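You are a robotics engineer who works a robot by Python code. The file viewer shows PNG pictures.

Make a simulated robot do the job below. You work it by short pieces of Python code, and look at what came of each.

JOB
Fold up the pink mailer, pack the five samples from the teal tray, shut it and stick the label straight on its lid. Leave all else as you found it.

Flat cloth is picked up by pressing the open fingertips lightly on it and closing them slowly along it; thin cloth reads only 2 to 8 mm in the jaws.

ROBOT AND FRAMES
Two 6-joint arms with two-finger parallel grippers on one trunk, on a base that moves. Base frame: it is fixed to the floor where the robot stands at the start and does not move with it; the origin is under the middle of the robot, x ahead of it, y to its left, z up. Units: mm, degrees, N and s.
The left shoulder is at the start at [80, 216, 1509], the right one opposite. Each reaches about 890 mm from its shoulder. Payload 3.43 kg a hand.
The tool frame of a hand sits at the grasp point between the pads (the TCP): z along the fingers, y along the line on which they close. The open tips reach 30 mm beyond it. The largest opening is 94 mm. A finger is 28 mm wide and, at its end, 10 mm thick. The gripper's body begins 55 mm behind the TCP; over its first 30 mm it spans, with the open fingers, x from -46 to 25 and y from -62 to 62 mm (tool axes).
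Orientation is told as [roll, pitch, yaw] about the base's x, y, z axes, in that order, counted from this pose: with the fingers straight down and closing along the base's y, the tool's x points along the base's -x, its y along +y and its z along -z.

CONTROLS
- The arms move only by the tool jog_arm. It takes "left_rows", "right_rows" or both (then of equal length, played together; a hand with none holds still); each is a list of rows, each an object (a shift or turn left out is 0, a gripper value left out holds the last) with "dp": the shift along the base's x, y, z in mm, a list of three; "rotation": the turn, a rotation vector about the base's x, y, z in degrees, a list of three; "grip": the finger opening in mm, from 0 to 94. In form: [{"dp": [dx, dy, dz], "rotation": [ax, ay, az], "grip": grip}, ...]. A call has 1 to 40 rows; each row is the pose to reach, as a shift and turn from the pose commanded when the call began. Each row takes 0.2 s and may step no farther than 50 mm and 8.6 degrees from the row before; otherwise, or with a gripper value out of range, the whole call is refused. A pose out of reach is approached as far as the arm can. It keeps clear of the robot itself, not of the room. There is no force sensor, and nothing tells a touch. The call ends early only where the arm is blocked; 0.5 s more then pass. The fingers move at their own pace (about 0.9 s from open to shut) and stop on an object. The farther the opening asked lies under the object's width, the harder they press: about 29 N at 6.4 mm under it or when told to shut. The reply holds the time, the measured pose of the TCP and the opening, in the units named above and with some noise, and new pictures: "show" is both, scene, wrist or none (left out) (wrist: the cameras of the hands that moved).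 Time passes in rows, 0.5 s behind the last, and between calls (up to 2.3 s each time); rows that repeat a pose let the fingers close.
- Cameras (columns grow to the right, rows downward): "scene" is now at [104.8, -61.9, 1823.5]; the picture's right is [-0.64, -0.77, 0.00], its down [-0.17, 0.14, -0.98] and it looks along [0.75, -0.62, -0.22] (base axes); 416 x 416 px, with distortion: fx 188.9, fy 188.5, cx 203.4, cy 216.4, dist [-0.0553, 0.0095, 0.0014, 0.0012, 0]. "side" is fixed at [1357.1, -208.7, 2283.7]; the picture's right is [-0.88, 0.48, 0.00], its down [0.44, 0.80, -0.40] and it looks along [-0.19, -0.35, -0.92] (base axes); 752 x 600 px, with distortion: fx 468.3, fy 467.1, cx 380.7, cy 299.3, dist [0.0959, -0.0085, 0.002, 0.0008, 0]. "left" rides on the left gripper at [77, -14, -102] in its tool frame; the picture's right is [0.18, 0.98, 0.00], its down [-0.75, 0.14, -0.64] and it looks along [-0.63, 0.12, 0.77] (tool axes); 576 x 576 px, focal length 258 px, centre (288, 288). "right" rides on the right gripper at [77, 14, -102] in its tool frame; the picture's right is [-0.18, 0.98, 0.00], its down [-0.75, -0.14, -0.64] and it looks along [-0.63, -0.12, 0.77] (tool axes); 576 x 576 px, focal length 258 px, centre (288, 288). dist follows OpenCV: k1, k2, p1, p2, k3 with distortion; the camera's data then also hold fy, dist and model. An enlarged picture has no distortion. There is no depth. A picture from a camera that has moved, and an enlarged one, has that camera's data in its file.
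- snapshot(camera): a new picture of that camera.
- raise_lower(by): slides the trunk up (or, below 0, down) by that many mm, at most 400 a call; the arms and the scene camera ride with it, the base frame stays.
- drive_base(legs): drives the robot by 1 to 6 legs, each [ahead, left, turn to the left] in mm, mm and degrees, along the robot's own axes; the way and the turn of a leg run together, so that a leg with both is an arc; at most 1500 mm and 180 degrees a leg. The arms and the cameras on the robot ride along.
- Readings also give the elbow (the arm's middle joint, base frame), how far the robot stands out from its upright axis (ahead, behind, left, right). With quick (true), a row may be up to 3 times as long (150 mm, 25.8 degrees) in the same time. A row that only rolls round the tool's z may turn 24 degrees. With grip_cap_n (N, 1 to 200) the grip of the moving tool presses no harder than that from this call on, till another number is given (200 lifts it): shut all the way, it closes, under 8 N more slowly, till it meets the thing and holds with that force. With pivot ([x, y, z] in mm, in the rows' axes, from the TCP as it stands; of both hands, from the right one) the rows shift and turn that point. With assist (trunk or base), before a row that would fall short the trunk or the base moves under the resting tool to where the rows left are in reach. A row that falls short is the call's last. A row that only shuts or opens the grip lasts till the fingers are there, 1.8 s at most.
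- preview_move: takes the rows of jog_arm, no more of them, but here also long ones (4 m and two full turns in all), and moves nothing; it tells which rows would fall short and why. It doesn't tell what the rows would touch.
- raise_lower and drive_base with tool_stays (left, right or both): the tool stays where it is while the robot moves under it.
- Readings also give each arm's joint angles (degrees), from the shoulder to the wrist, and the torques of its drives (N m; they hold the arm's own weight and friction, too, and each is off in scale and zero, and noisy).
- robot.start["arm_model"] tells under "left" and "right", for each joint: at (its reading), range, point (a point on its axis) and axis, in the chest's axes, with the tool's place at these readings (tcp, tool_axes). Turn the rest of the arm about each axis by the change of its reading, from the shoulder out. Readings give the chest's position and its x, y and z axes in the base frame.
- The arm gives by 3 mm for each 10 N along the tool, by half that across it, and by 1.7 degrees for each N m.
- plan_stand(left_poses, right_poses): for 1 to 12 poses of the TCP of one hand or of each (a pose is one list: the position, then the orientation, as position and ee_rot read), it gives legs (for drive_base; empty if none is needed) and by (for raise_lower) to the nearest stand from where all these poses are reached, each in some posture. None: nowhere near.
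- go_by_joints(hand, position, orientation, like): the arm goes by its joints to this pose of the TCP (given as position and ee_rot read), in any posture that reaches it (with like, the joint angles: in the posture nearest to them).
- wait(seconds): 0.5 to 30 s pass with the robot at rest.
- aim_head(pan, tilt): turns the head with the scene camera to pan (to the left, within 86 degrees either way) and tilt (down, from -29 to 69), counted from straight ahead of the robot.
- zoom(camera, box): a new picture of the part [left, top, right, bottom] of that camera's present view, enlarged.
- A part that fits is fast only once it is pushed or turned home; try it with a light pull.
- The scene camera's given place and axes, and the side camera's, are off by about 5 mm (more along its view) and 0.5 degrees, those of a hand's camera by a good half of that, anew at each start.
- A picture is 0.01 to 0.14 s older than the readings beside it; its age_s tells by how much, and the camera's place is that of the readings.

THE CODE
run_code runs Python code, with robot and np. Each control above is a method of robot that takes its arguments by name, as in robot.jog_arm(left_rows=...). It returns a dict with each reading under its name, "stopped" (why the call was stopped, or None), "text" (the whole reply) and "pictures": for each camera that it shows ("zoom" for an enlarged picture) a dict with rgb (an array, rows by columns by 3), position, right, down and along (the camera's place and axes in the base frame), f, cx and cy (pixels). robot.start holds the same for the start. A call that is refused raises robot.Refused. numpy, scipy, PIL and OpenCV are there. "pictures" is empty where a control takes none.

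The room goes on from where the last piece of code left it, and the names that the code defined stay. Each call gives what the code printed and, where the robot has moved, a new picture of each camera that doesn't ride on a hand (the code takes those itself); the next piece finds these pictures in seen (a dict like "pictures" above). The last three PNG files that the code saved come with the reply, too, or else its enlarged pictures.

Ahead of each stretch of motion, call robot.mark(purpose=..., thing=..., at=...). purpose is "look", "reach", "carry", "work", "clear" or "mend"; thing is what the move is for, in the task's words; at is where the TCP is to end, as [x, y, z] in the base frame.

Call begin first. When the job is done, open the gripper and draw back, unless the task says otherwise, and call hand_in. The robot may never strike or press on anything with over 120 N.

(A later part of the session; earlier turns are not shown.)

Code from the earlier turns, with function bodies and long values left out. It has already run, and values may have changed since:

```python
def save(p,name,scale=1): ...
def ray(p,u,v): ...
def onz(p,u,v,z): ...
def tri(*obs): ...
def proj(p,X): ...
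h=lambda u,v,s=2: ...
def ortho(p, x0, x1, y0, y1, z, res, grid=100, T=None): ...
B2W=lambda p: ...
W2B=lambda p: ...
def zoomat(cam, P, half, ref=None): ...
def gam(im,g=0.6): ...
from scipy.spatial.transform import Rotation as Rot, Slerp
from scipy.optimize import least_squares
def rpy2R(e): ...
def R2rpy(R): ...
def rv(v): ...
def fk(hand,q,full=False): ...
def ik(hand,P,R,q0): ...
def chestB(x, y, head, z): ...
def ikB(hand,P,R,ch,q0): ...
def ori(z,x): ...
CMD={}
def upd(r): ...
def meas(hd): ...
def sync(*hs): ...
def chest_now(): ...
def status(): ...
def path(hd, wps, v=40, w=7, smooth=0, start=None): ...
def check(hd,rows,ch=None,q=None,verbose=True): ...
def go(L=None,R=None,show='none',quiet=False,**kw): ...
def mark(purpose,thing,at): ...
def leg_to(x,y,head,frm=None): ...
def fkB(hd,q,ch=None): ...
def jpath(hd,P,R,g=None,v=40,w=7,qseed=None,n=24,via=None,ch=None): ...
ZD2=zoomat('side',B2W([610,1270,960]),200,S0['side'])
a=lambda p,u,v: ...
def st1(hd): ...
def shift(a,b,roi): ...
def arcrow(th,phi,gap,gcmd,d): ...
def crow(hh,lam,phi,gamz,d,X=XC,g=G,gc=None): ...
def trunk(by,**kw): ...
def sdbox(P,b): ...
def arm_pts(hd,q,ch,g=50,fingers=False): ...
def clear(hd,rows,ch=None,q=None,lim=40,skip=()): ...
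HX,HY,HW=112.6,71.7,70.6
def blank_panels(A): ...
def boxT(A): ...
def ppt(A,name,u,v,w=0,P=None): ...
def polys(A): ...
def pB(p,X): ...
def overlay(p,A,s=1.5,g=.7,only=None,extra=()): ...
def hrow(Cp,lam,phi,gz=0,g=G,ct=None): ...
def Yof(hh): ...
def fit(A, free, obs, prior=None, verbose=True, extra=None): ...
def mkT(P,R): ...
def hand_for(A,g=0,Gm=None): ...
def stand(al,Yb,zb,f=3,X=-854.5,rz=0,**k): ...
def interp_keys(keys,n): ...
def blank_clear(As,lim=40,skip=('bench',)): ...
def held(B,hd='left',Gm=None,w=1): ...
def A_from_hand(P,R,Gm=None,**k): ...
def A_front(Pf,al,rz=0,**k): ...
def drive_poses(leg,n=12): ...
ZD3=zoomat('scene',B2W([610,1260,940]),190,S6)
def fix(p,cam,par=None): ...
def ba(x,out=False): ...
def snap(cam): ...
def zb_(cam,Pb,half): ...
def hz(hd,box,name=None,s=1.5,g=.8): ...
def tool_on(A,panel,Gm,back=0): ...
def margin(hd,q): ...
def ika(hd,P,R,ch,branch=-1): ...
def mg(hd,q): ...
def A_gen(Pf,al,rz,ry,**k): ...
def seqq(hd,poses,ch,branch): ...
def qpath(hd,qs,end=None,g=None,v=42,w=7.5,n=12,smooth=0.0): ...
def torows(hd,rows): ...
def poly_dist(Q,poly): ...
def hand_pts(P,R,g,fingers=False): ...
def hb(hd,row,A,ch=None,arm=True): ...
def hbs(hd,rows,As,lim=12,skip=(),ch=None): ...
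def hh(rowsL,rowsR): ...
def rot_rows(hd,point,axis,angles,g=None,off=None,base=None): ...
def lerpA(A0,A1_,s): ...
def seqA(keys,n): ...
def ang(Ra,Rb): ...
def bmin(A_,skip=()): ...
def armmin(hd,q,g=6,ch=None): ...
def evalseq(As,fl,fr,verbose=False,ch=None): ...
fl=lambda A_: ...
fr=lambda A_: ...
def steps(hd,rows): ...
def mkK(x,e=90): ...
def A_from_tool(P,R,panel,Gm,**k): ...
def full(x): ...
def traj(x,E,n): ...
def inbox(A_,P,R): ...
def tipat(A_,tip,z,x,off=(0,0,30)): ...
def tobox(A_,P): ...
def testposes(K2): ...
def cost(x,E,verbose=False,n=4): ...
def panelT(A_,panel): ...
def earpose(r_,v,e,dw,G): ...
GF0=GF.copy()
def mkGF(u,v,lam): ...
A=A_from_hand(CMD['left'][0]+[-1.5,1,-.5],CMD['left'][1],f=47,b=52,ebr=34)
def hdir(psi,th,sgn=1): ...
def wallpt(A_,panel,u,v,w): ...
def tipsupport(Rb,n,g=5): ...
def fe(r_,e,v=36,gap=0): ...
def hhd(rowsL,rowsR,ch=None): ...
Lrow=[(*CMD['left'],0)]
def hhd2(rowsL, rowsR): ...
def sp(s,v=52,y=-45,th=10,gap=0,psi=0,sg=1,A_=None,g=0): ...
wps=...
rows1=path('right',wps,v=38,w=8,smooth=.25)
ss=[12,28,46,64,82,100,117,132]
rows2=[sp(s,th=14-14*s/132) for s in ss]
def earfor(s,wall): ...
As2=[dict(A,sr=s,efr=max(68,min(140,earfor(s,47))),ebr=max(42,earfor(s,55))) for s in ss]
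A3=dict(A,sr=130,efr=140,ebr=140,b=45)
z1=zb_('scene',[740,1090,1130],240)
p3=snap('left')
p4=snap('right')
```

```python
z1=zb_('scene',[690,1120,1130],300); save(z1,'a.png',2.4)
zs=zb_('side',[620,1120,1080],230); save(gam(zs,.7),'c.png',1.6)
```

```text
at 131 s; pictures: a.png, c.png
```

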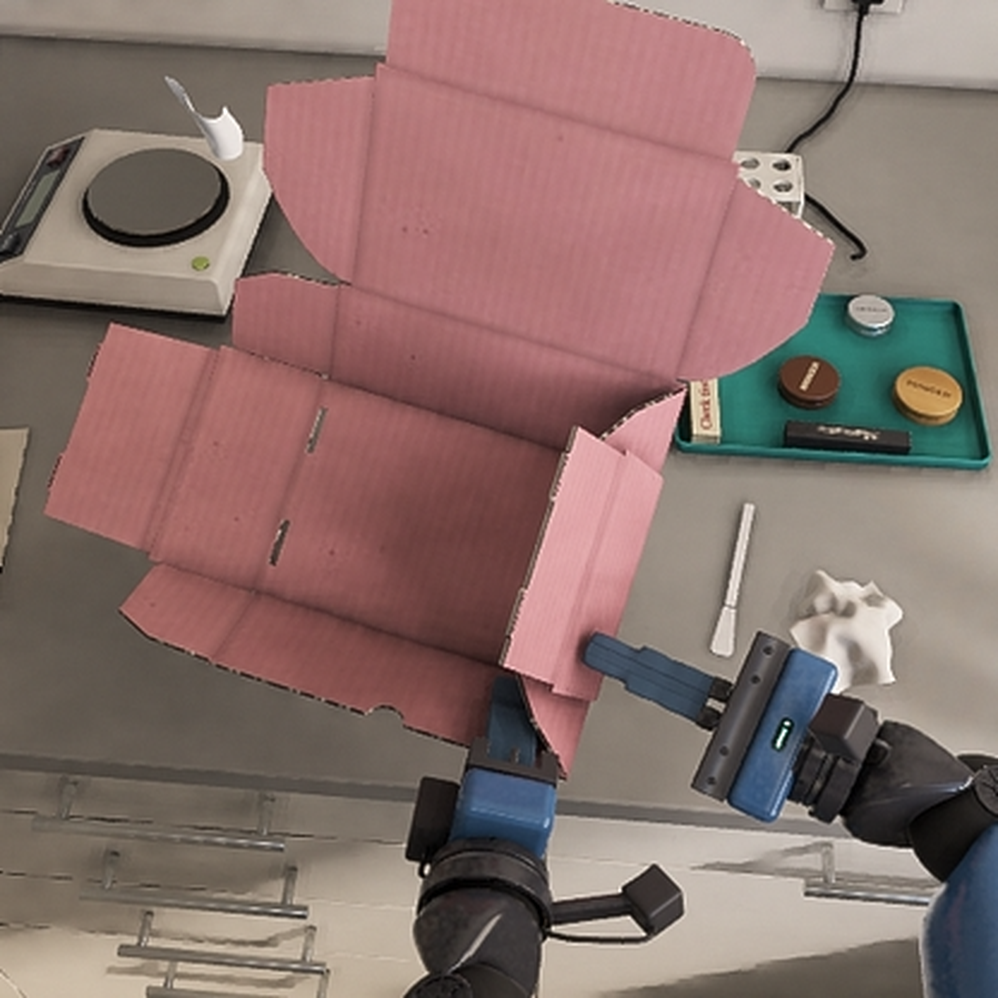

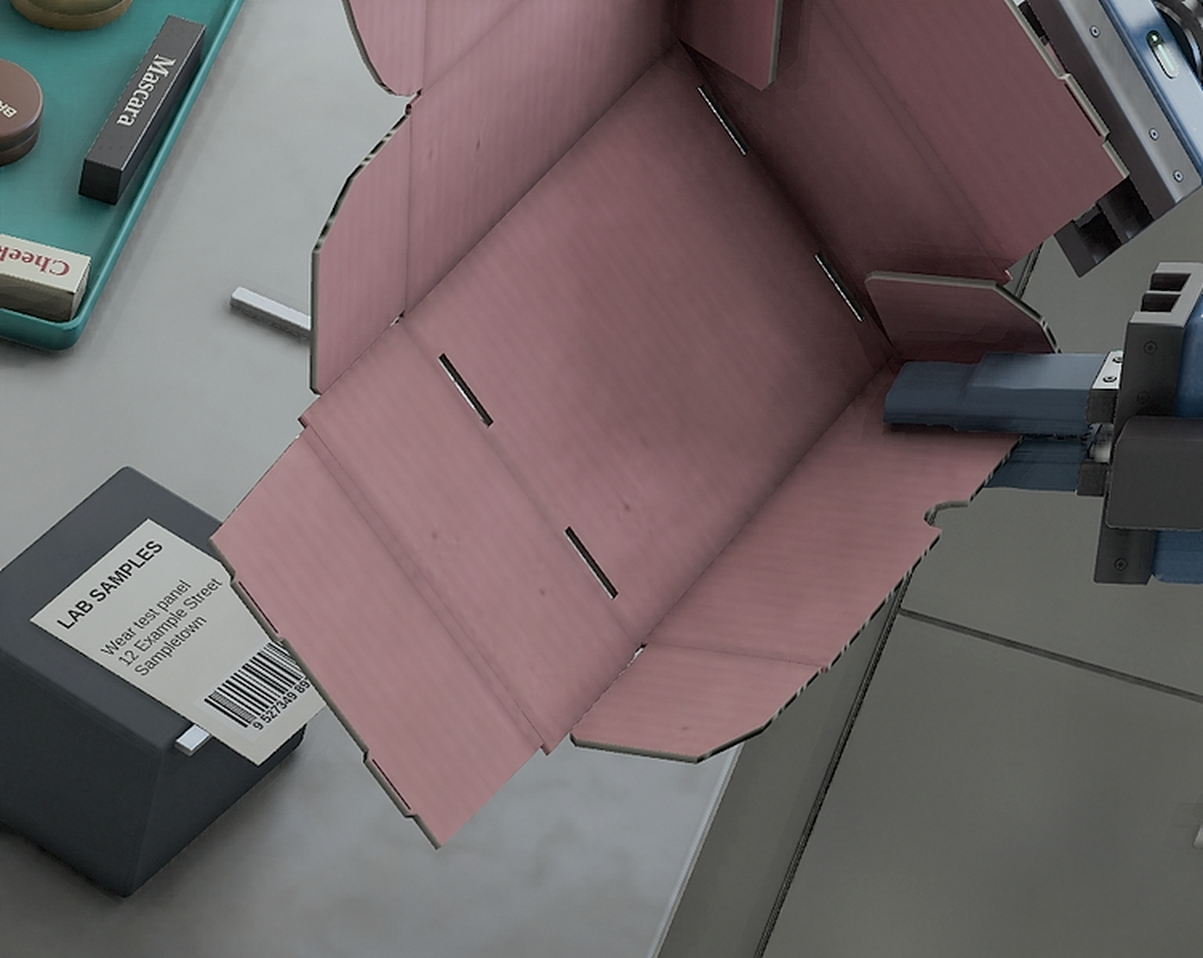

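```python
s1,s2=2.4,1.6
obs=[(z1,s1,111,323,'il',65.7,68.3),(z1,s1,45,513,'il',-65.7,68.3),(z1,s1,501,665,'ir',65.7,68.3),(z1,s1,576,426,'ir',-65.7,68.3),
(z1,s1,377,64,'lid',-102.5,140),(z1,s1,740,163,'lid',102.5,140),(z1,s1,685,385,'back',110,70.6),(z1,s1,338,285,'back',-110,70.6),(z1,s1,325,378,'base',-111,72),(z1,s1,835,243,'dr',-111.5,61.3),(z1,s1,267,87,'dl',111.5,61.3),
(z1,s1,252,593,'base',-111,-72),(z1,s1,212,660,'front',110,70.6),(z1,s1,564,778,'front',-110,70.6),(z1,s1,552,692,'sr',73,72.2),(z1,s1,628,451,'sr',-73,72.2),
(zs,s2,210,540,'il',65.7,68.3),(zs,s2,438,849,'il',-65.7,68.3),(zs,s2,640,650,'base',-111,-72),(zs,s2,828,669,'front',110,70.6),(zs,s2,399,319,'base',-111,72),(zs,s2,410,108,'back',-110,70.6),(zs,s2,1129,177,'ir',65.7,68.3),(zs,s2,1008,280,'sr',73,72.2),
(zs,s2,768,87,'ebr',-2.5,65.5),(zs,s2,868,276,'efr',2.5,65.5),(zs,s2,996,283,'efr',52.5,66.5)]
print(blank_panels(A)['efr'][1],blank_panels(A)['ebr'][1])
A2=fit(dict(A,ebr=115,efr=115,sr=105,b=45),['x','y','z','rx','ry','rz','f','b','lid','ebr','efr','sr','pr','sl'],obs)
def grasp_of(A_,hd='left'):
    Gn=np.linalg.inv(mkT(*meas(hd)))@panelT(A_,'front'); Gi=np.linalg.inv(Gn)
    print('tcp in front frame',Gi[:3,3],'z',np.round(Gi[:3,2],2).tolist(),'rot from GF0',Rot.from_matrix(Gn[:3,:3]@GF0[:3,:3].T).as_rotvec(degrees=True)); return Gn
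Gn=grasp_of(A2)
save(overlay(z1,A2,2.4),'a.png',1); save(overlay(p3,A2,1.5),'b.png',1); save(overlay(zs,A2,1.6),'c.png',1)
hbs('right',[(*meas('right'),0)],A2,20);hbs('left',[(*meas('left'),0)],A2,20)
```

```text
[(2.5, 0), (2.5, 64), (5, 66.5), (52.5, 66.5), (65.5, 42), (68.5, 0)] [(-2.5, 0), (-2.5, 64), (-5, 66.5), (-52.5, 66.5), (-65.5, 42), (-68.5, 0)]
{'x': 667.3, 'y': 1116.2, 'z': 1096.9, 'rx': 30.8, 'ry': 7.0, 'rz': -15.2, 'f': 48.7, 'b': 43.0, 'lid': 0.6, 'ebr': 124.0, 'efr': 129.7, 'sr': 110.0, 'pr': 1.8, 'sl': -0.5} res [0.7 1.4 0.6 0.4 0.7 0.7 0.5 1.1 1.  0.5 1.7 2.2 2.5 1.  0.2 1.3 0.8 0.2
 0.9 0.5 0.5 0.6 0.7 1.8 1.7 2.2 0.6]
tcp in front frame [-68.3  46.7   1.2] z [0.15, -0.99, 0.01] rot from GF0 [ -0.6 -13.2  -0.3]
   right to blank {('efr', 'fing'): (16.7, 0), ('sr', 'fing'): (-0.0, 0), ('pr', 'fing'): (12.8, 0), ('ir', 'fing'): (19.1, 0)}
   left to blank {('base', 'fing'): (15.5, 0), ('front', 'fing'): (0.3, 0), ('efr', 'fing'): (6.5, 0), ('sr', 'fing'): (18.9, 0)}
at 131 s; pictures: a.png, b.png, c.png
```

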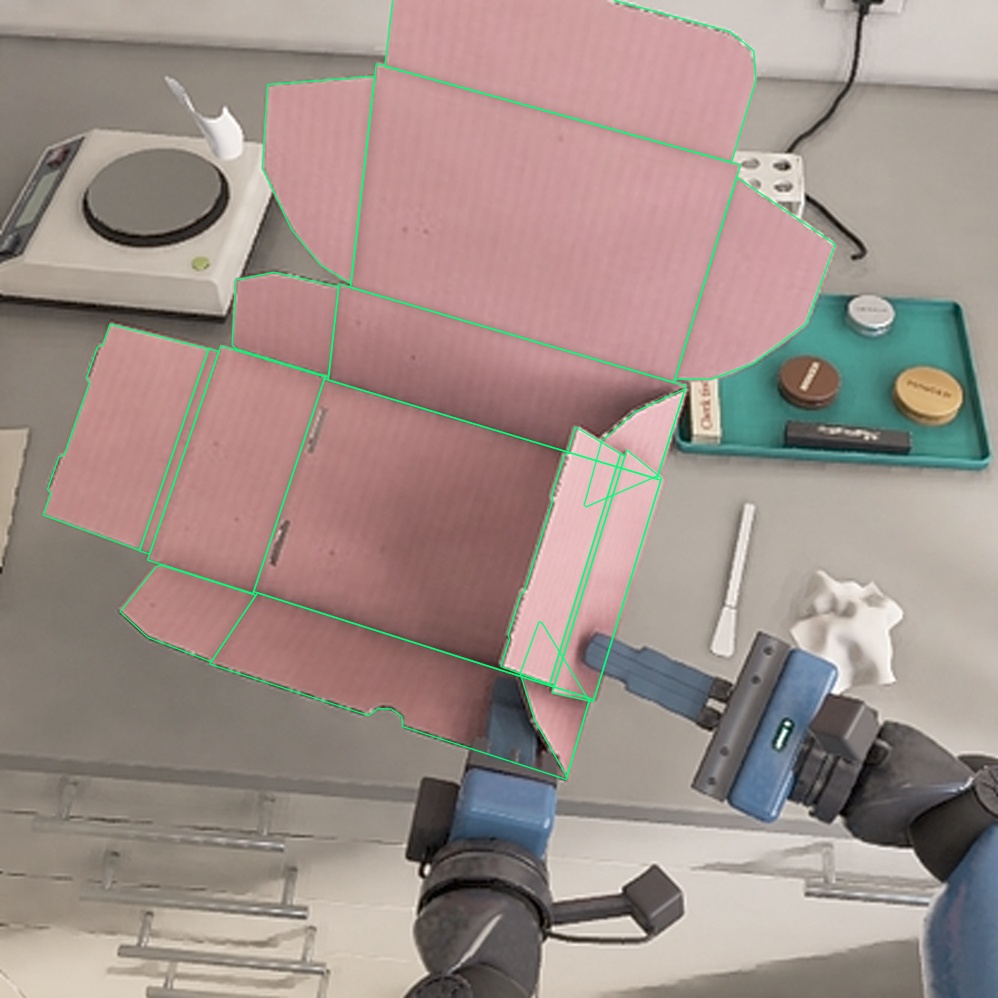

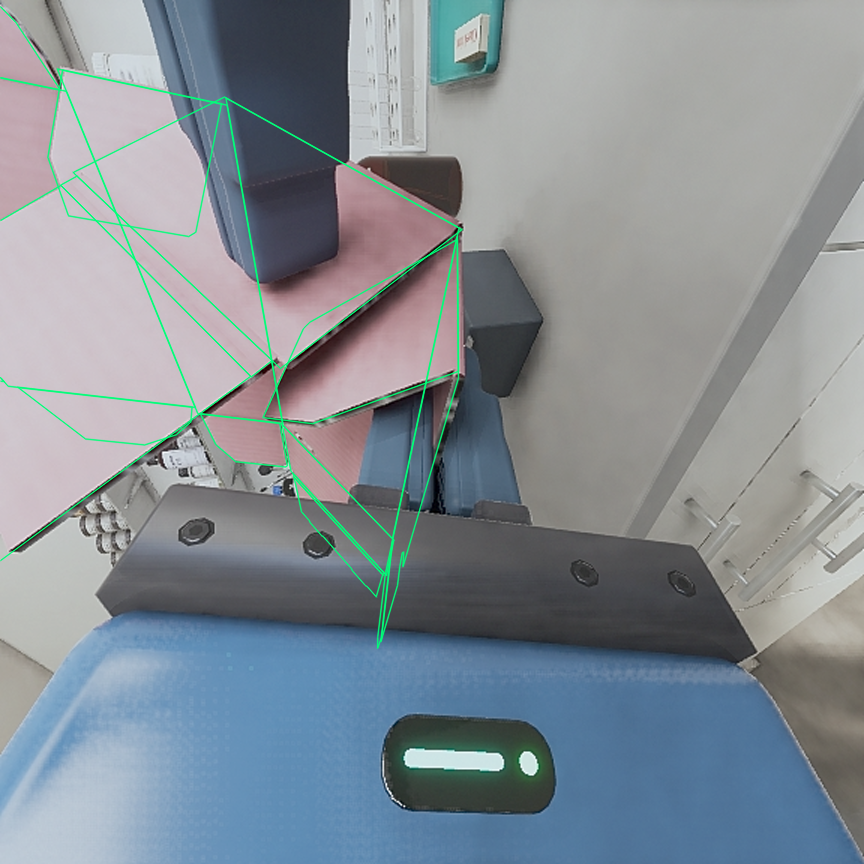

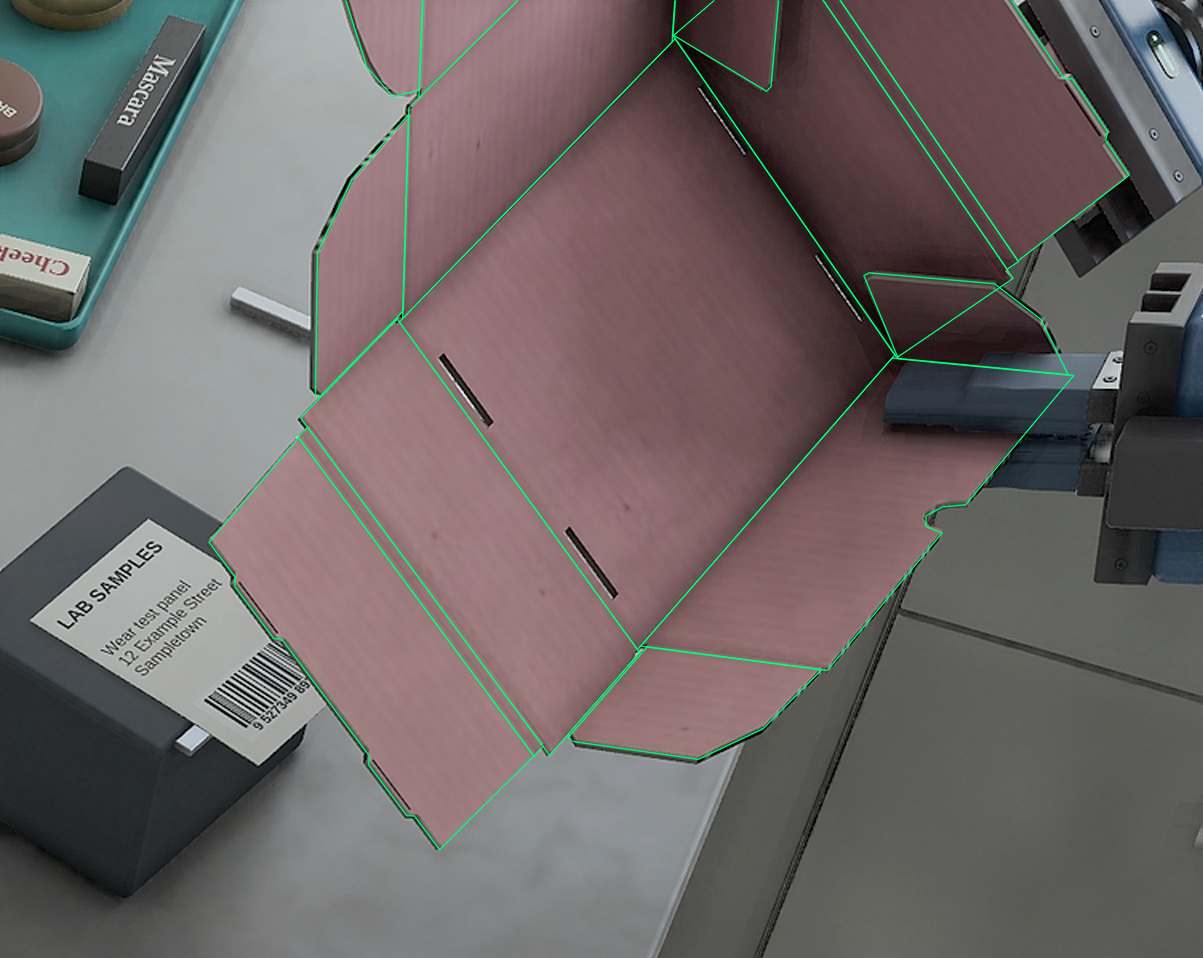

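```python
GF=mkGF(-68.3,46.7,-13.2)
P0,R0_=CMD['right']; Tb_=boxT(A2)[:3,:3]
rows=path('right',[(P0+Tb_@[40,2,6],R0_,0),(P0+Tb_@[120,5,14],R0_,30)],v=32)
Aexp=A_from_hand(*CMD['left'],f=48,b=48,sr=55,efr=68,ebr=62)
hbs('right',rows[2:],Aexp,30); clear('right',rows); hhd2(Lrow,rows)
mark('clear','pink mailer: right side wall',rows[-1][0])
r=go(R=rows)
z1=zb_('scene',[690,1120,1130],300); save(overlay(z1,Aexp,2.4),'a.png',1)
zs=zb_('side',[620,1120,1080],230); save(overlay(zs,Aexp,1.6),'c.png',1)
p4=snap('right'); save(p4,'b.png',1.5)
```

```text
right to blank {('sr', 'fing'): (23.0, 0), ('pr', 'fing'): (18.4, 0), ('ir', 'fing'): (13.9, 0)}
right n 4 ikerr 0.0 jump 5 min [  6.  -2.   0.  88.  94. -91.  56.] max [ 21.  -1.   0.  89.  95. -75.  57.] end [ 21.  -1.   0.  88.  94. -91.  57.]
  clearances {}
   L-R {}
t 133.2 chest [ 748.5  523.7 1508.5] head 0.04
left P [ 713.9  998.9 1069.2] err [-0.9  1.1 -1. ] rerr [-0.1  0.1  0.1] z [0.03, 0.96, -0.27] x [0.98, -0.07, -0.16] gap 7.1 q [-42.0, -14.0, 0.0, 107.0, -64.0, -44.0, 149.0] tq [0.23, 4.34, -0.06, 8.18, -0.68, 0.51, 0.05]
right P [ 897.8  996.4 1106.5] err [ 2.1 -1.1  0.9] rerr [-0.1  0.1  0.2] z [-0.93, 0.35, 0.07] x [-0.11, -0.48, 0.87] gap 30.1 q [21.0, -1.0, 0.0, 88.0, 94.0, -91.0, 58.0] tq [0.18, 9.83, 0.56, 9.9, 1.16, 0.05, 0.07]
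at 133 s; pictures: scene, side, a.png, c.png, b.png
```

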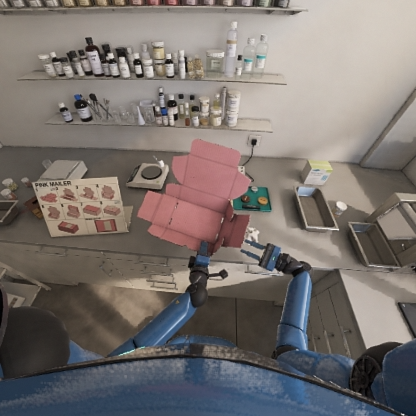

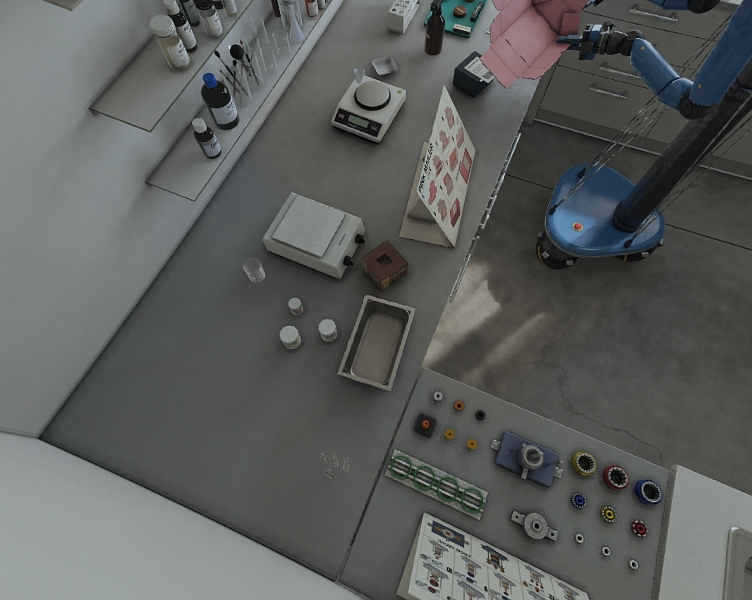

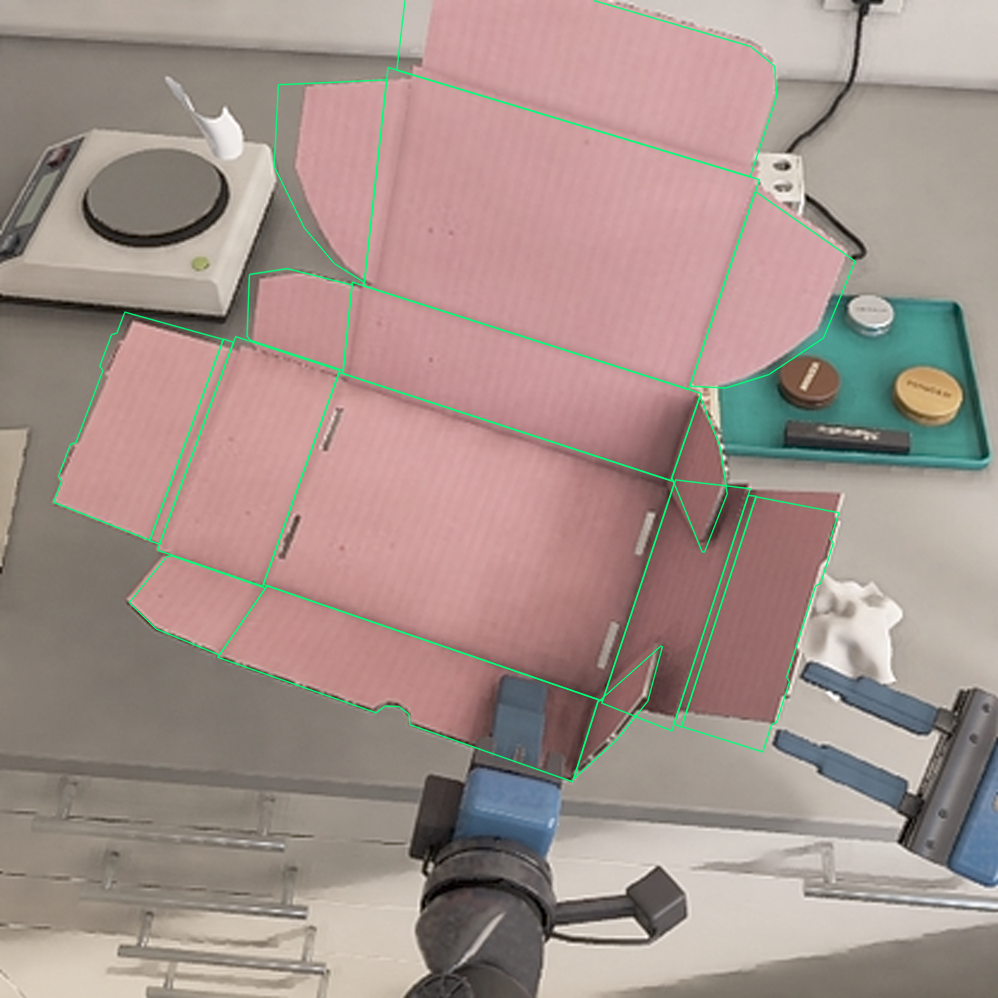

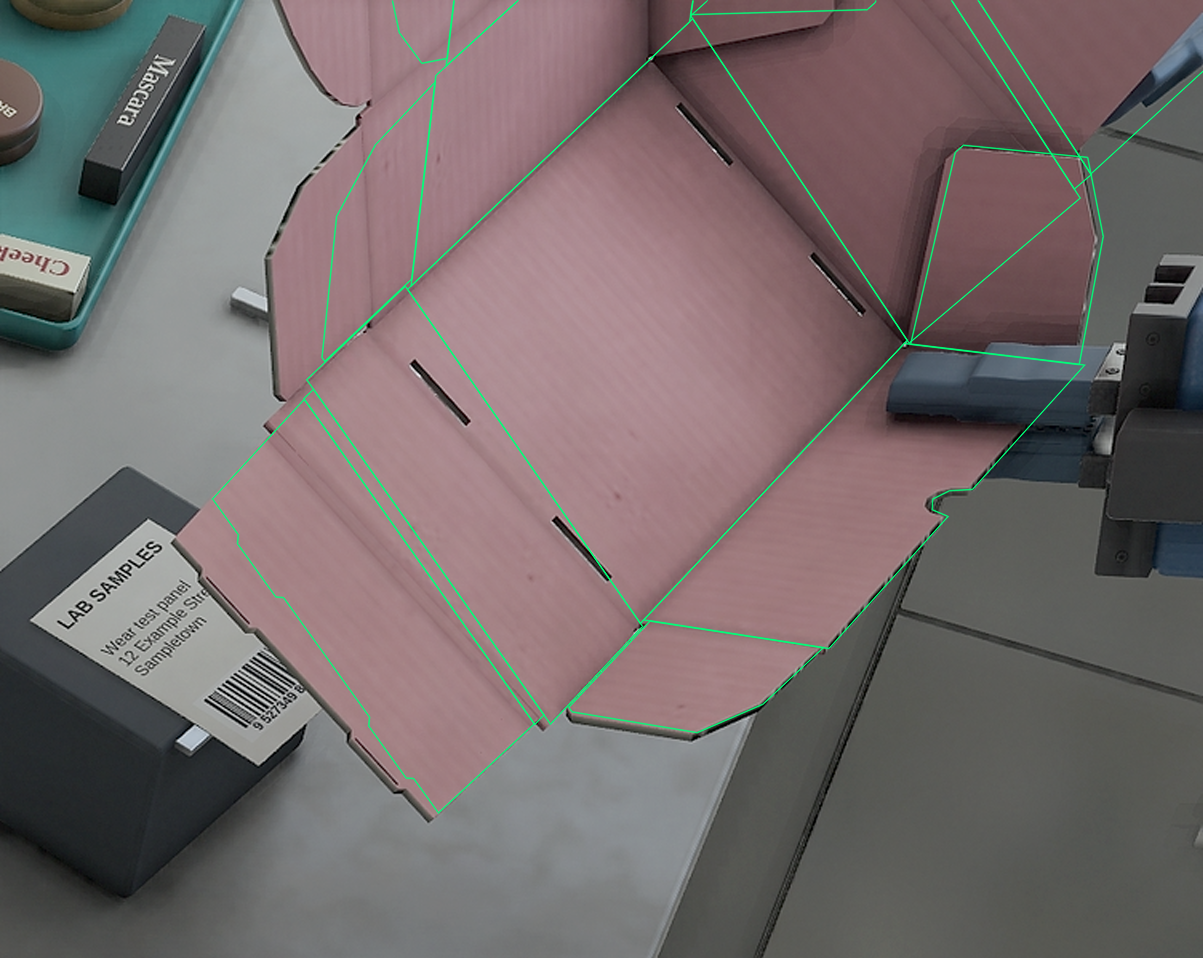

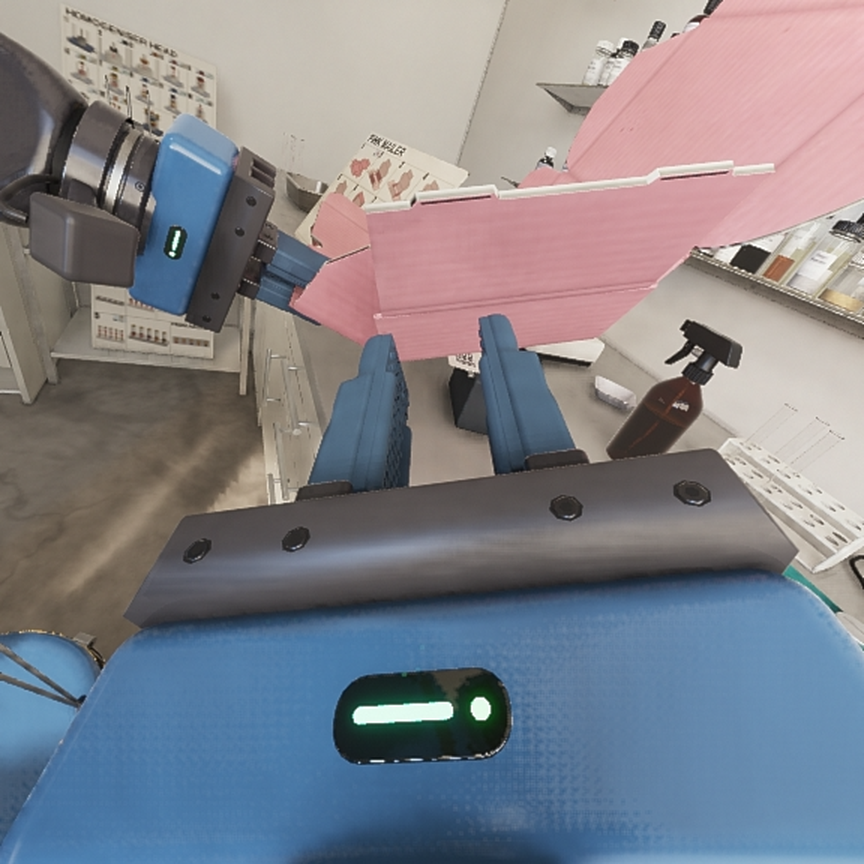

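```python
obs=[(z1,s1,131,321,'il',65.7,68.3),(z1,s1,55,502,'il',-65.7,68.3),(z1,s1,775,722,'ir',65.7,68.3),(z1,s1,843,493,'ir',-65.7,68.3),
(z1,s1,414,67,'lid',-102.5,140),(z1,s1,755,166,'lid',102.5,140),(z1,s1,697,391,'back',110,70.6),(z1,s1,362,287,'back',-110,70.6),(z1,s1,305,87,'dl',111.5,61.3),
(z1,s1,265,588,'base',-111,-72),(z1,s1,220,657,'front',110,70.6),(z1,s1,573,780,'front',-110,70.6),(z1,s1,749,485,'sr',-73,72.2),
(zs,s2,172,540,'il',65.7,68.3),(zs,s2,431,822,'il',-65.7,68.3),(zs,s2,641,626,'base',-111,-72),(zs,s2,826,649,'front',110,70.6),(zs,s2,368,327,'base',-111,72),(zs,s2,360,117,'back',-110,70.6),(zs,s2,651,59,'base',111,72),(zs,s2,907,343,'base',111,-72),
(zs,s2,830,21,'ebr',-2.5,65.5),(zs,s2,955,149,'efr',2.5,65.5),(zs,s2,1085,158,'efr',52.5,66.5)]
A=fit(Aexp,['x','y','z','rx','ry','rz','f','b','lid','ebr','efr','sr','pr','sl'],obs)
Gn=grasp_of(A)
# dispenser corners from the side zoom
for nm,(u,v),z in(('BR top',(124,466),973),('FL foot',(125,897),900),('FL top',(165,758),973),('FR foot',(304,737),900)):
    print(nm,W2B(onz(zs,*h(u,v,s2),z)))
save(gam(ZD3,.6),'a.png',2); save(gam(ZD2,.6),'b.png',2)
```

```text
{'x': 674.2, 'y': 1120.9, 'z': 1091.2, 'rx': 23.0, 'ry': 6.7, 'rz': -15.5, 'f': 41.1, 'b': 46.0, 'lid': -1.5, 'ebr': 62.1, 'efr': 64.6, 'sr': 52.9, 'pr': 0.4, 'sl': 0.3} res [1.9 1.4 0.4 0.5 1.  1.9 0.7 0.8 1.  1.1 1.8 0.9 1.4 1.  0.7 0.9 0.8 0.9
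 0.9 0.1 1.2 0.7 0.1 0.5]
tcp in front frame [-67.9  46.2  -0.9] z [0.16, -0.99, 0.02] rot from GF0 [ -1.  -13.   -0.2]
BR top [ 678.9 1305.7  973. ]
FL foot [ 536.2 1242.6  900. ]
FL top [ 533.3 1238.8  973. ]
FR foot [ 649.2 1203.5  900. ]
at 133 s; pictures: a.png, b.png
```

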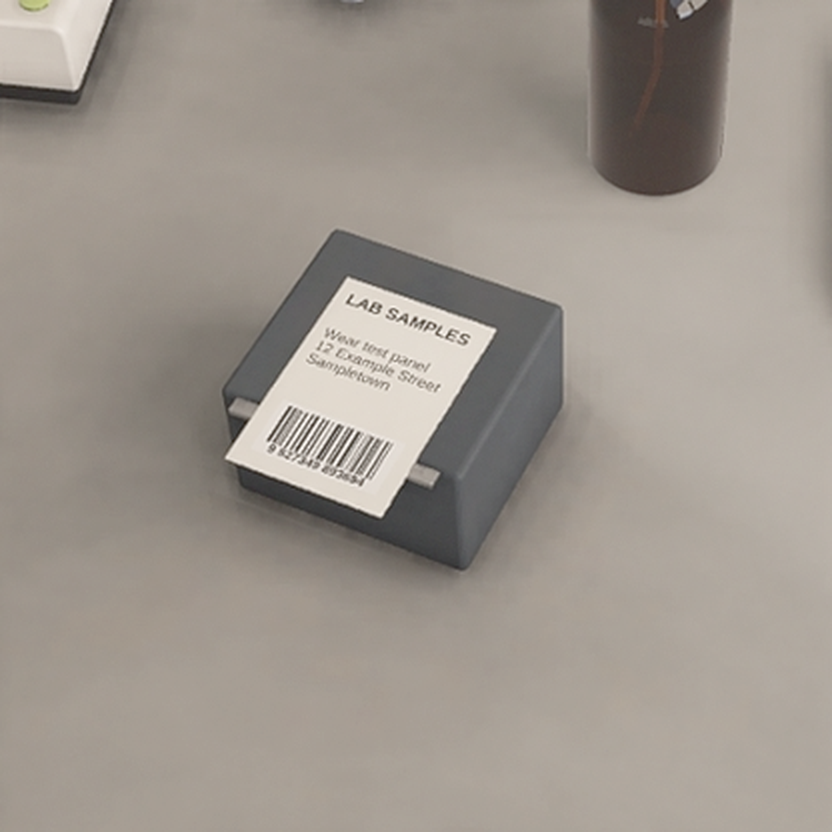

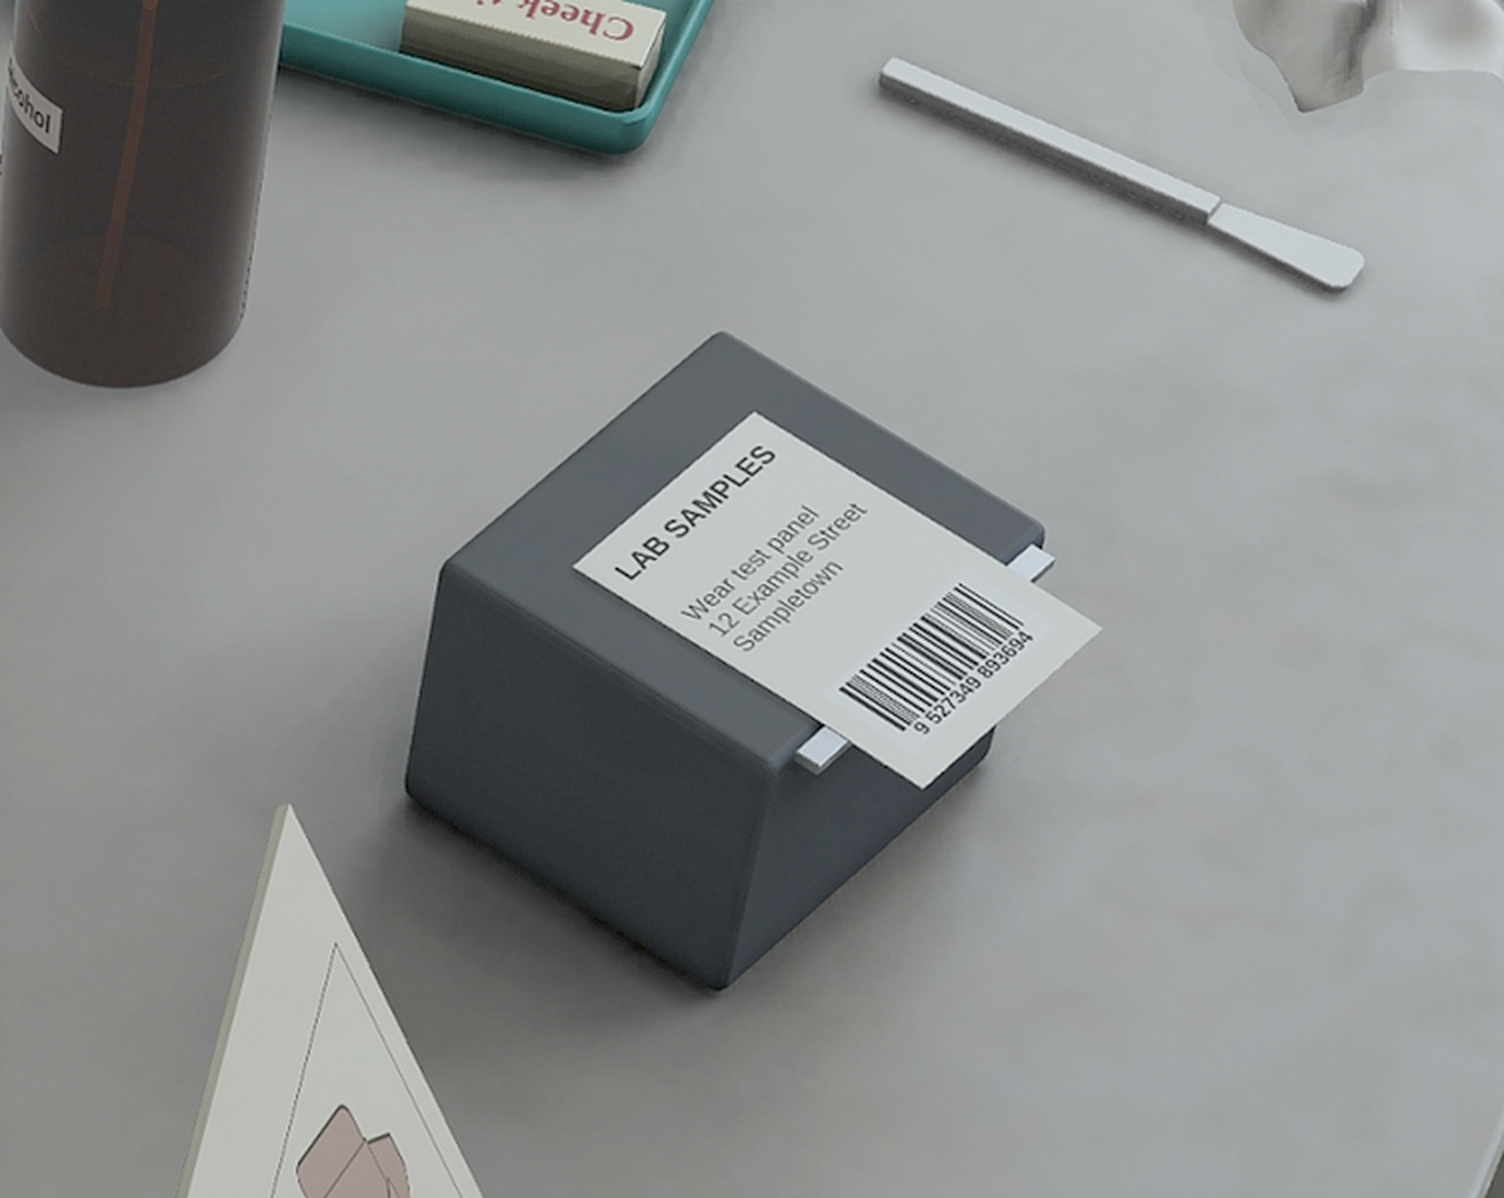

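```python
GF=mkGF(-68,46.4,-13.1)
def linefit_obs(pic,s,pts): return [(pic,s,u,v) for u,v in pts]
def dispbox(x):
    c=np.array([x[0],x[1],0]);Rz=rv([0,0,x[2]]);return lambda i,j,k:c+Rz@[i*x[3]/2,j*x[4]/2,0]+[0,0,900+k*x[5]]
ZD2f=fix(ZD2,'side') if not ZD2.get('fixed') else ZD2; ZD3f=fix(ZD3,'scene') if not ZD3.get('fixed') else ZD3
print(ZD2.keys())
```

```text
dict_keys(['position', 'right', 'down', 'along', 'f', 'cx', 'cy', 'age_s', 'rgb'])
at 133 s; pictures: none, as the robot has not moved
```

```python
E=[(ZD2f,(-1,1,1),(1,1,1),[(480,535),(690,358)]),(ZD2f,(1,1,1),(1,-1,1),[(760,354),(1010,507)]),(ZD2f,(-1,1,0),(-1,-1,0),[(450,826),(690,977)]),(ZD2f,(-1,-1,0),(1,-1,0),[(760,957),(960,785)]),(ZD2f,(-1,1,0),(-1,1,1),[(430,635),(412,750)]),(ZD2f,(1,-1,0),(1,-1,1),[(993,735)]),
(ZD3f,(-1,1,1),(1,1,1),[(370,240),(540,298)]),(ZD3f,(-1,1,1),(-1,-1,1),[(315,260),(240,368)]),(ZD3f,(1,1,0),(1,-1,0),[(545,432),(480,548)]),(ZD3f,(-1,-1,0),(1,-1,0),[(270,497),(440,562)]),(ZD3f,(1,1,0),(1,1,1),[(564,340),(564,390)])]
rr0=4
def resd(x):
    c=np.array([x[0],x[1],0]);Rz=rv([0,0,x[2]]);f_=lambda i,j,k:c+Rz@[i*(x[3]/2-rr0),j*(x[4]/2-rr0),0]+[0,0,900+rr0+k*(x[5]-2*rr0)]
    out=[]
    for p,a_,b_,pts in E:
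        P1,P2=B2W(f_(*a_)),B2W(f_(*b_))
        for u,v in pts:
            o,d=ray(p,*h(u,v,2)); nn=np.cross(d,P2-P1);nn/=np.linalg.norm(nn); out.append(abs((P1-o)@nn)-rr0)
    return np.array(out)
s=least_squares(resd,[608,1275,-19,125,120,78]); print(s.x,np.round(s.fun,1))
DX=s.x; nW=rv([0,0,DX[2]])@[1,0,0]; tW=rv([0,0,DX[2]])@[0,1,0]
Q0=np.array([DX[0],DX[1],0])+nW*DX[3]/2-tW*DX[4]/2; print(Q0,nW,tW)
for nm,(u,v) in dict(BL=(574,565),BR=(756,411),FR=(1102,628),FL=(923,789)).items(): 
    uv=dict(BL=(347,277),BR=(496,327),FR=(383,518),FL=(224,459))[nm]
    print(nm,W2B(tri([(ZD2f,*h(u,v,2)),(ZD3f,*h(*uv,2))])[0]) if False else '',W2B(onz(ZD2f,*h(u,v,2),975)),W2B(onz(ZD3f,*h(*uv,2),975)))
```

```text
[ 609.2 1276.1  -20.1  128.2  115.7   79.4] [ 1.2  0.2  0.2 -0.5 -0.7 -2.2  1.   1.1 -0.5 -0.2 -2.6  1.  -0.3 -1.6
 -0.4 -2.4 -3.7  0.8 -0.3 -1.2 -1.2]
[ 649.6 1199.7    0. ] [ 0.9 -0.3  0. ] [0.3 0.9 0. ]
BL  [ 580.9 1311.3  975. ] [ 580.3 1311.2  975. ]
BR  [ 652.5 1286.   975. ] [ 652.1 1287.5  975. ]
FR  [ 613.5 1178.7  975. ] [ 615.9 1177.6  975. ]
FL  [ 541.5 1203.4  975. ] [ 543.1 1202.4  975. ]
at 133 s; pictures: none, as the robot has not moved
```

```python
def resd(x,rr0):
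    c=np.array([x[0],x[1],0]);Rz=rv([0,0,x[2]]);f_=lambda i,j,k:c+Rz@[i*(x[3]/2-rr0),j*(x[4]/2-rr0),0]+[0,0,900+rr0+k*(x[5]-2*rr0)]
    out=[];C=B2W(c+[0,0,937])
    for p,a_,b_,pts in E:
        P1,P2=B2W(f_(*a_)),B2W(f_(*b_))
        for u,v in pts:
            o,d=ray(p,*h(u,v,2)); nn=np.cross(d,P2-P1);nn/=np.linalg.norm(nn); nn*=np.sign((P1-C)@nn); out.append((o-P1)@nn-rr0)
    return np.array(out+[(x[2]+19.5)*1,(x[5]-74.5)*.5])
for rr0 in(3,4,5):
    s=least_squares(resd,[608,1275,-19,120,112,74],args=(rr0,)); print(s.x,np.round(s.fun,1))
s=least_squares(resd,[608,1275,-19,120,112,74],args=(4,))
DX=s.x; nW=rv([0,0,DX[2]])@[1,0,0]; tW=rv([0,0,DX[2]])@[0,1,0]
Q0=np.array([DX[0],DX[1],0])+nW*DX[3]/2-tW*DX[4]/2; print(Q0,np.round(nW,3).tolist())
```

```text
[ 607.6 1273.2  -19.2  119.3  109.7   72.8] [-0.1 -0.3  0.1 -0.1  1.4  0.8 -0.1  1.1 -0.1 -0.5 -0.4  0.2  0.5 -0.6
 -0.8 -0.7  0.2 -0.3 -0.3  0.4  0.4  0.3 -0.9]
[ 607.6 1273.2  -19.2  119.9  110.4   73. ] [-0.1 -0.2  0.1 -0.   1.5  0.9 -0.1  1.1 -0.2 -0.5 -0.5  0.2  0.5 -0.7
 -0.9 -0.7  0.2 -0.3 -0.2  0.4  0.4  0.3 -0.7]
[ 607.5 1273.1  -19.2  120.5  111.    73.3] [-0.1 -0.2  0.2  0.   1.7  1.1 -0.1  1.1 -0.2 -0.5 -0.7  0.3  0.5 -0.8
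 -1.  -0.7  0.2 -0.2 -0.2  0.3  0.3  0.3 -0.6]
[ 646.  1201.3    0. ] [0.944, -0.329, 0.0]
at 133 s; pictures: none, as the robot has not moved
```

```python
RZW=DX[2]+90
def W(d,a=-22,**k):
    c=Q0+nW*(72.7+d)+tW*a; return dict(dict(x=c[0],y=c[1],z=901,rx=0,ry=0,rz=RZW),**k)
def gfront(x0,v,lam,cam):
    """tool pose in the front wall frame; lam>0: hand leans toward box +x; cam=+1: camera toward box +x"""
    z=np.array([np.sin(np.radians(lam)),-np.cos(np.radians(lam)),0]); return mkT(np.array([-x0,v,0.]),ori(z,[-cam,0,0]))
def rollpose(A_,sg,th,G,z1,y=0,gap=0,cam=-1,psi=0):
    """two-finger roll: lower pad tip edge at the outer wall, hand pitched th down; cam=-1: camera to the front"""
    t=np.radians(th); Z=np.array([-sg*np.cos(t),0,-np.sin(t)]); U=np.array([-sg*np.sin(t),0,np.cos(t)])
    R=ori(Z,[0,cam,0]); P=np.array([sg*(HX+1+gap),y,z1])+U*G/2-Z*30
    return (*inbox(A_,P,R),G)
def leftposes(d=45):
    A_=W(d,f=60,b=58); out=[]
    out.append(tipat(A_,[-158,-118,14],hdir(-10,-26,-1),(0,.5,1))); out.append(tipat(A_,[-100,-60,60],hdir(-10,-26,-1),(0,.5,1)))
    out.append(tipat(A_,[-158,112,22],hdir(10,-26,-1),(0,-.8,1))); out.append(tipat(A_,[-100,55,55],hdir(10,-26,-1),(0,-.8,1)))
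    out.append(tipat(A_,[-172,0,-18],hdir(0,22,-1),(0,-1,0)))
    A_=W(1)
    for th,G,z1 in((0,64,54),(30,60,54),(60,52,54),(90,42,54),(90,8,20)): out.append(rollpose(A_,-1,th,G,z1)[:2])
    return out
def rightposes(Gm,d=45): return [tool_on(W(dd,f=f_),'front',Gm) for dd,f_ in((d,55),(d,90),(1,90))]+[tool_on(W(d,f=55),'front',Gm,80)]
LP=leftposes()
res=[]
for X in range(700,1061,60):
  for Y in range(520,761,60):
    for Z in (1300,1400,1500):
      for hd_ in(-15,0,15,30):
        c=chestB(X,Y,Z,hd_)
        Ql=[ika('left',P,R,c) for P,R in LP]; ml=min(mg('left',q) for q in Ql)
        if ml<5: continue
        mr=[min(mg('right',ika('right',P,R,c)) for P,R in rightposes(gfront(40,46,15,cam),45)) for cam in(-1,1)]
        mp=max(mg('left',ika('left',*hand_for(W(45,f=f_))[:2],c)) for f_ in(55,70))
        res.append((min(ml,max(mr)),X,Y,Z,hd_,round(ml),np.round(mr).tolist(),round(mp)))
res.sort(reverse=True)
for r_ in res[:20]: print(r_)
print([r_ for r_ in res if r_[-1]>0][:10])
```

```text
[]
at 133 s; pictures: none, as the robot has not moved
```

```python
res=[]
for X in range(640,1061,60):
  for Y in range(460,761,60):
    for Z in (1300,1400,1500):
      for hd_ in(-15,0,15,30):
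        c=chestB(X,Y,hd_,Z)
        Ql=[ika('left',P,R,c) for P,R in LP]; mls=[mg('left',q) for q in Ql]; ml=min(mls)
        mr=[min(mg('right',ika('right',P,R,c)) for P,R in rightposes(gfront(40,46,15,cam),45)) for cam in(-1,1)]
        mp=max(mg('left',ika('left',*hand_for(W(45,f=f_))[:2],c)) for f_ in(55,70))
        res.append((round(min(ml,max(mr))),X,Y,Z,hd_,np.round(mls).astype(int).tolist(),np.round(mr).tolist(),round(mp)))
res.sort(reverse=True)
for r_ in res[:15]: print(r_)
print(sorted([r_ for r_ in res if r_[-1]>0],key=lambda r_:-min(r_[0],r_[-1]))[:6])
```

```text
(4, 1000, 580, 1400, 30, [27, 19, 55, 49, 14, 51, 50, 23, 5, 8], [4.0, 4.0], -99)
(2, 940, 520, 1400, 30, [12, 10, 44, 41, 2, 38, 57, 29, 12, 15], [5.0, 5.0], -99)
(1, 1060, 520, 1300, 30, [15, 10, 50, 52, 37, 55, 39, 14, 1, 3], [2.0, 2.0], -99)
(0, 1060, 640, 1400, 30, [41, 29, 49, 56, 15, 49, 41, 18, 0, 4], [4.0, 4.0], 2)
(0, 700, 520, 1400, 0, [37, 35, 17, 4, 3, 7, 48, 26, 1, 5], [-0.0, -0.0], -99)
(-1, 1000, 640, 1400, 30, [34, 23, 55, 52, 25, 56, 47, 20, -1, 3], [-1.0, -1.0], -3)
(-1, 940, 580, 1400, 30, [15, 11, 48, 43, 21, 42, 56, 24, 4, 7], [-1.0, -1.0], -99)
(-1, 820, 460, 1300, 15, [12, 4, 51, 39, 2, 24, 49, 16, -1, 1], [-0.0, -0.0], -99)
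(-2, 940, 580, 1400, 15, [19, 13, 52, 44, 28, 47, 54, 21, -2, 2], [7.0, 7.0], -4)
(-2, 700, 520, 1400, 15, [34, 29, 20, 8, -2, 5, 48, 29, 9, 12], [-1.0, -1.0], -99)
(-3, 940, 460, 1300, 30, [-3, -2, 54, 54, 23, 38, 48, 21, 11, 12], [-1.0, -1.0], -99)
(-3, 880, 520, 1400, 30, [-3, 0, 39, 38, 8, 29, 53, 30, 12, 15], [1.0, 1.0], -99)
(-3, 640, 580, 1400, 0, [38, 44, 0, -2, 23, 0, 52, 24, -1, 3], [-3.0, -3.0], -99)
(-3, 640, 520, 1400, 15, [36, 38, 2, -3, -3, 2, 48, 31, 13, 16], [-3.0, -3.0], -99)
(-4, 1060, 580, 1400, 30, [35, 26, 55, 54, -4, 56, 46, 23, 6, 10], [10.0, 10.0], -99)
[(0, 1060, 640, 1400, 30, [41, 29, 49, 56, 15, 49, 41, 18, 0, 4], [4.0, 4.0], 2), (-5, 1060, 700, 1400, 30, [36, 34, 41, 50, 16, 40, 35, 15, -5, 0], [1.0, 1.0], 5), (-5, 1060, 640, 1400, 15, [36, 34, 42, 50, 17, 41, 36, 15, -5, 0], [2.0, 2.0], 4), (-6, 880, 640, 1400, 15, [15, 0, 39, 36, 17, 38, 39, 22, -6, -1], [-3.0, -3.0], 8), (-6, 880, 580, 1400, 0, [-2, 5, 40, 38, 22, 39, 40, 21, -6, -1], [-1.0, -1.0], 7), (-6, 820, 580, 1400, 0, [26, 5, 35, 33, -5, 24, 39, 23, -6, -1], [6.0, 6.0], 6)]
at 133 s; pictures: none, as the robot has not moved
```

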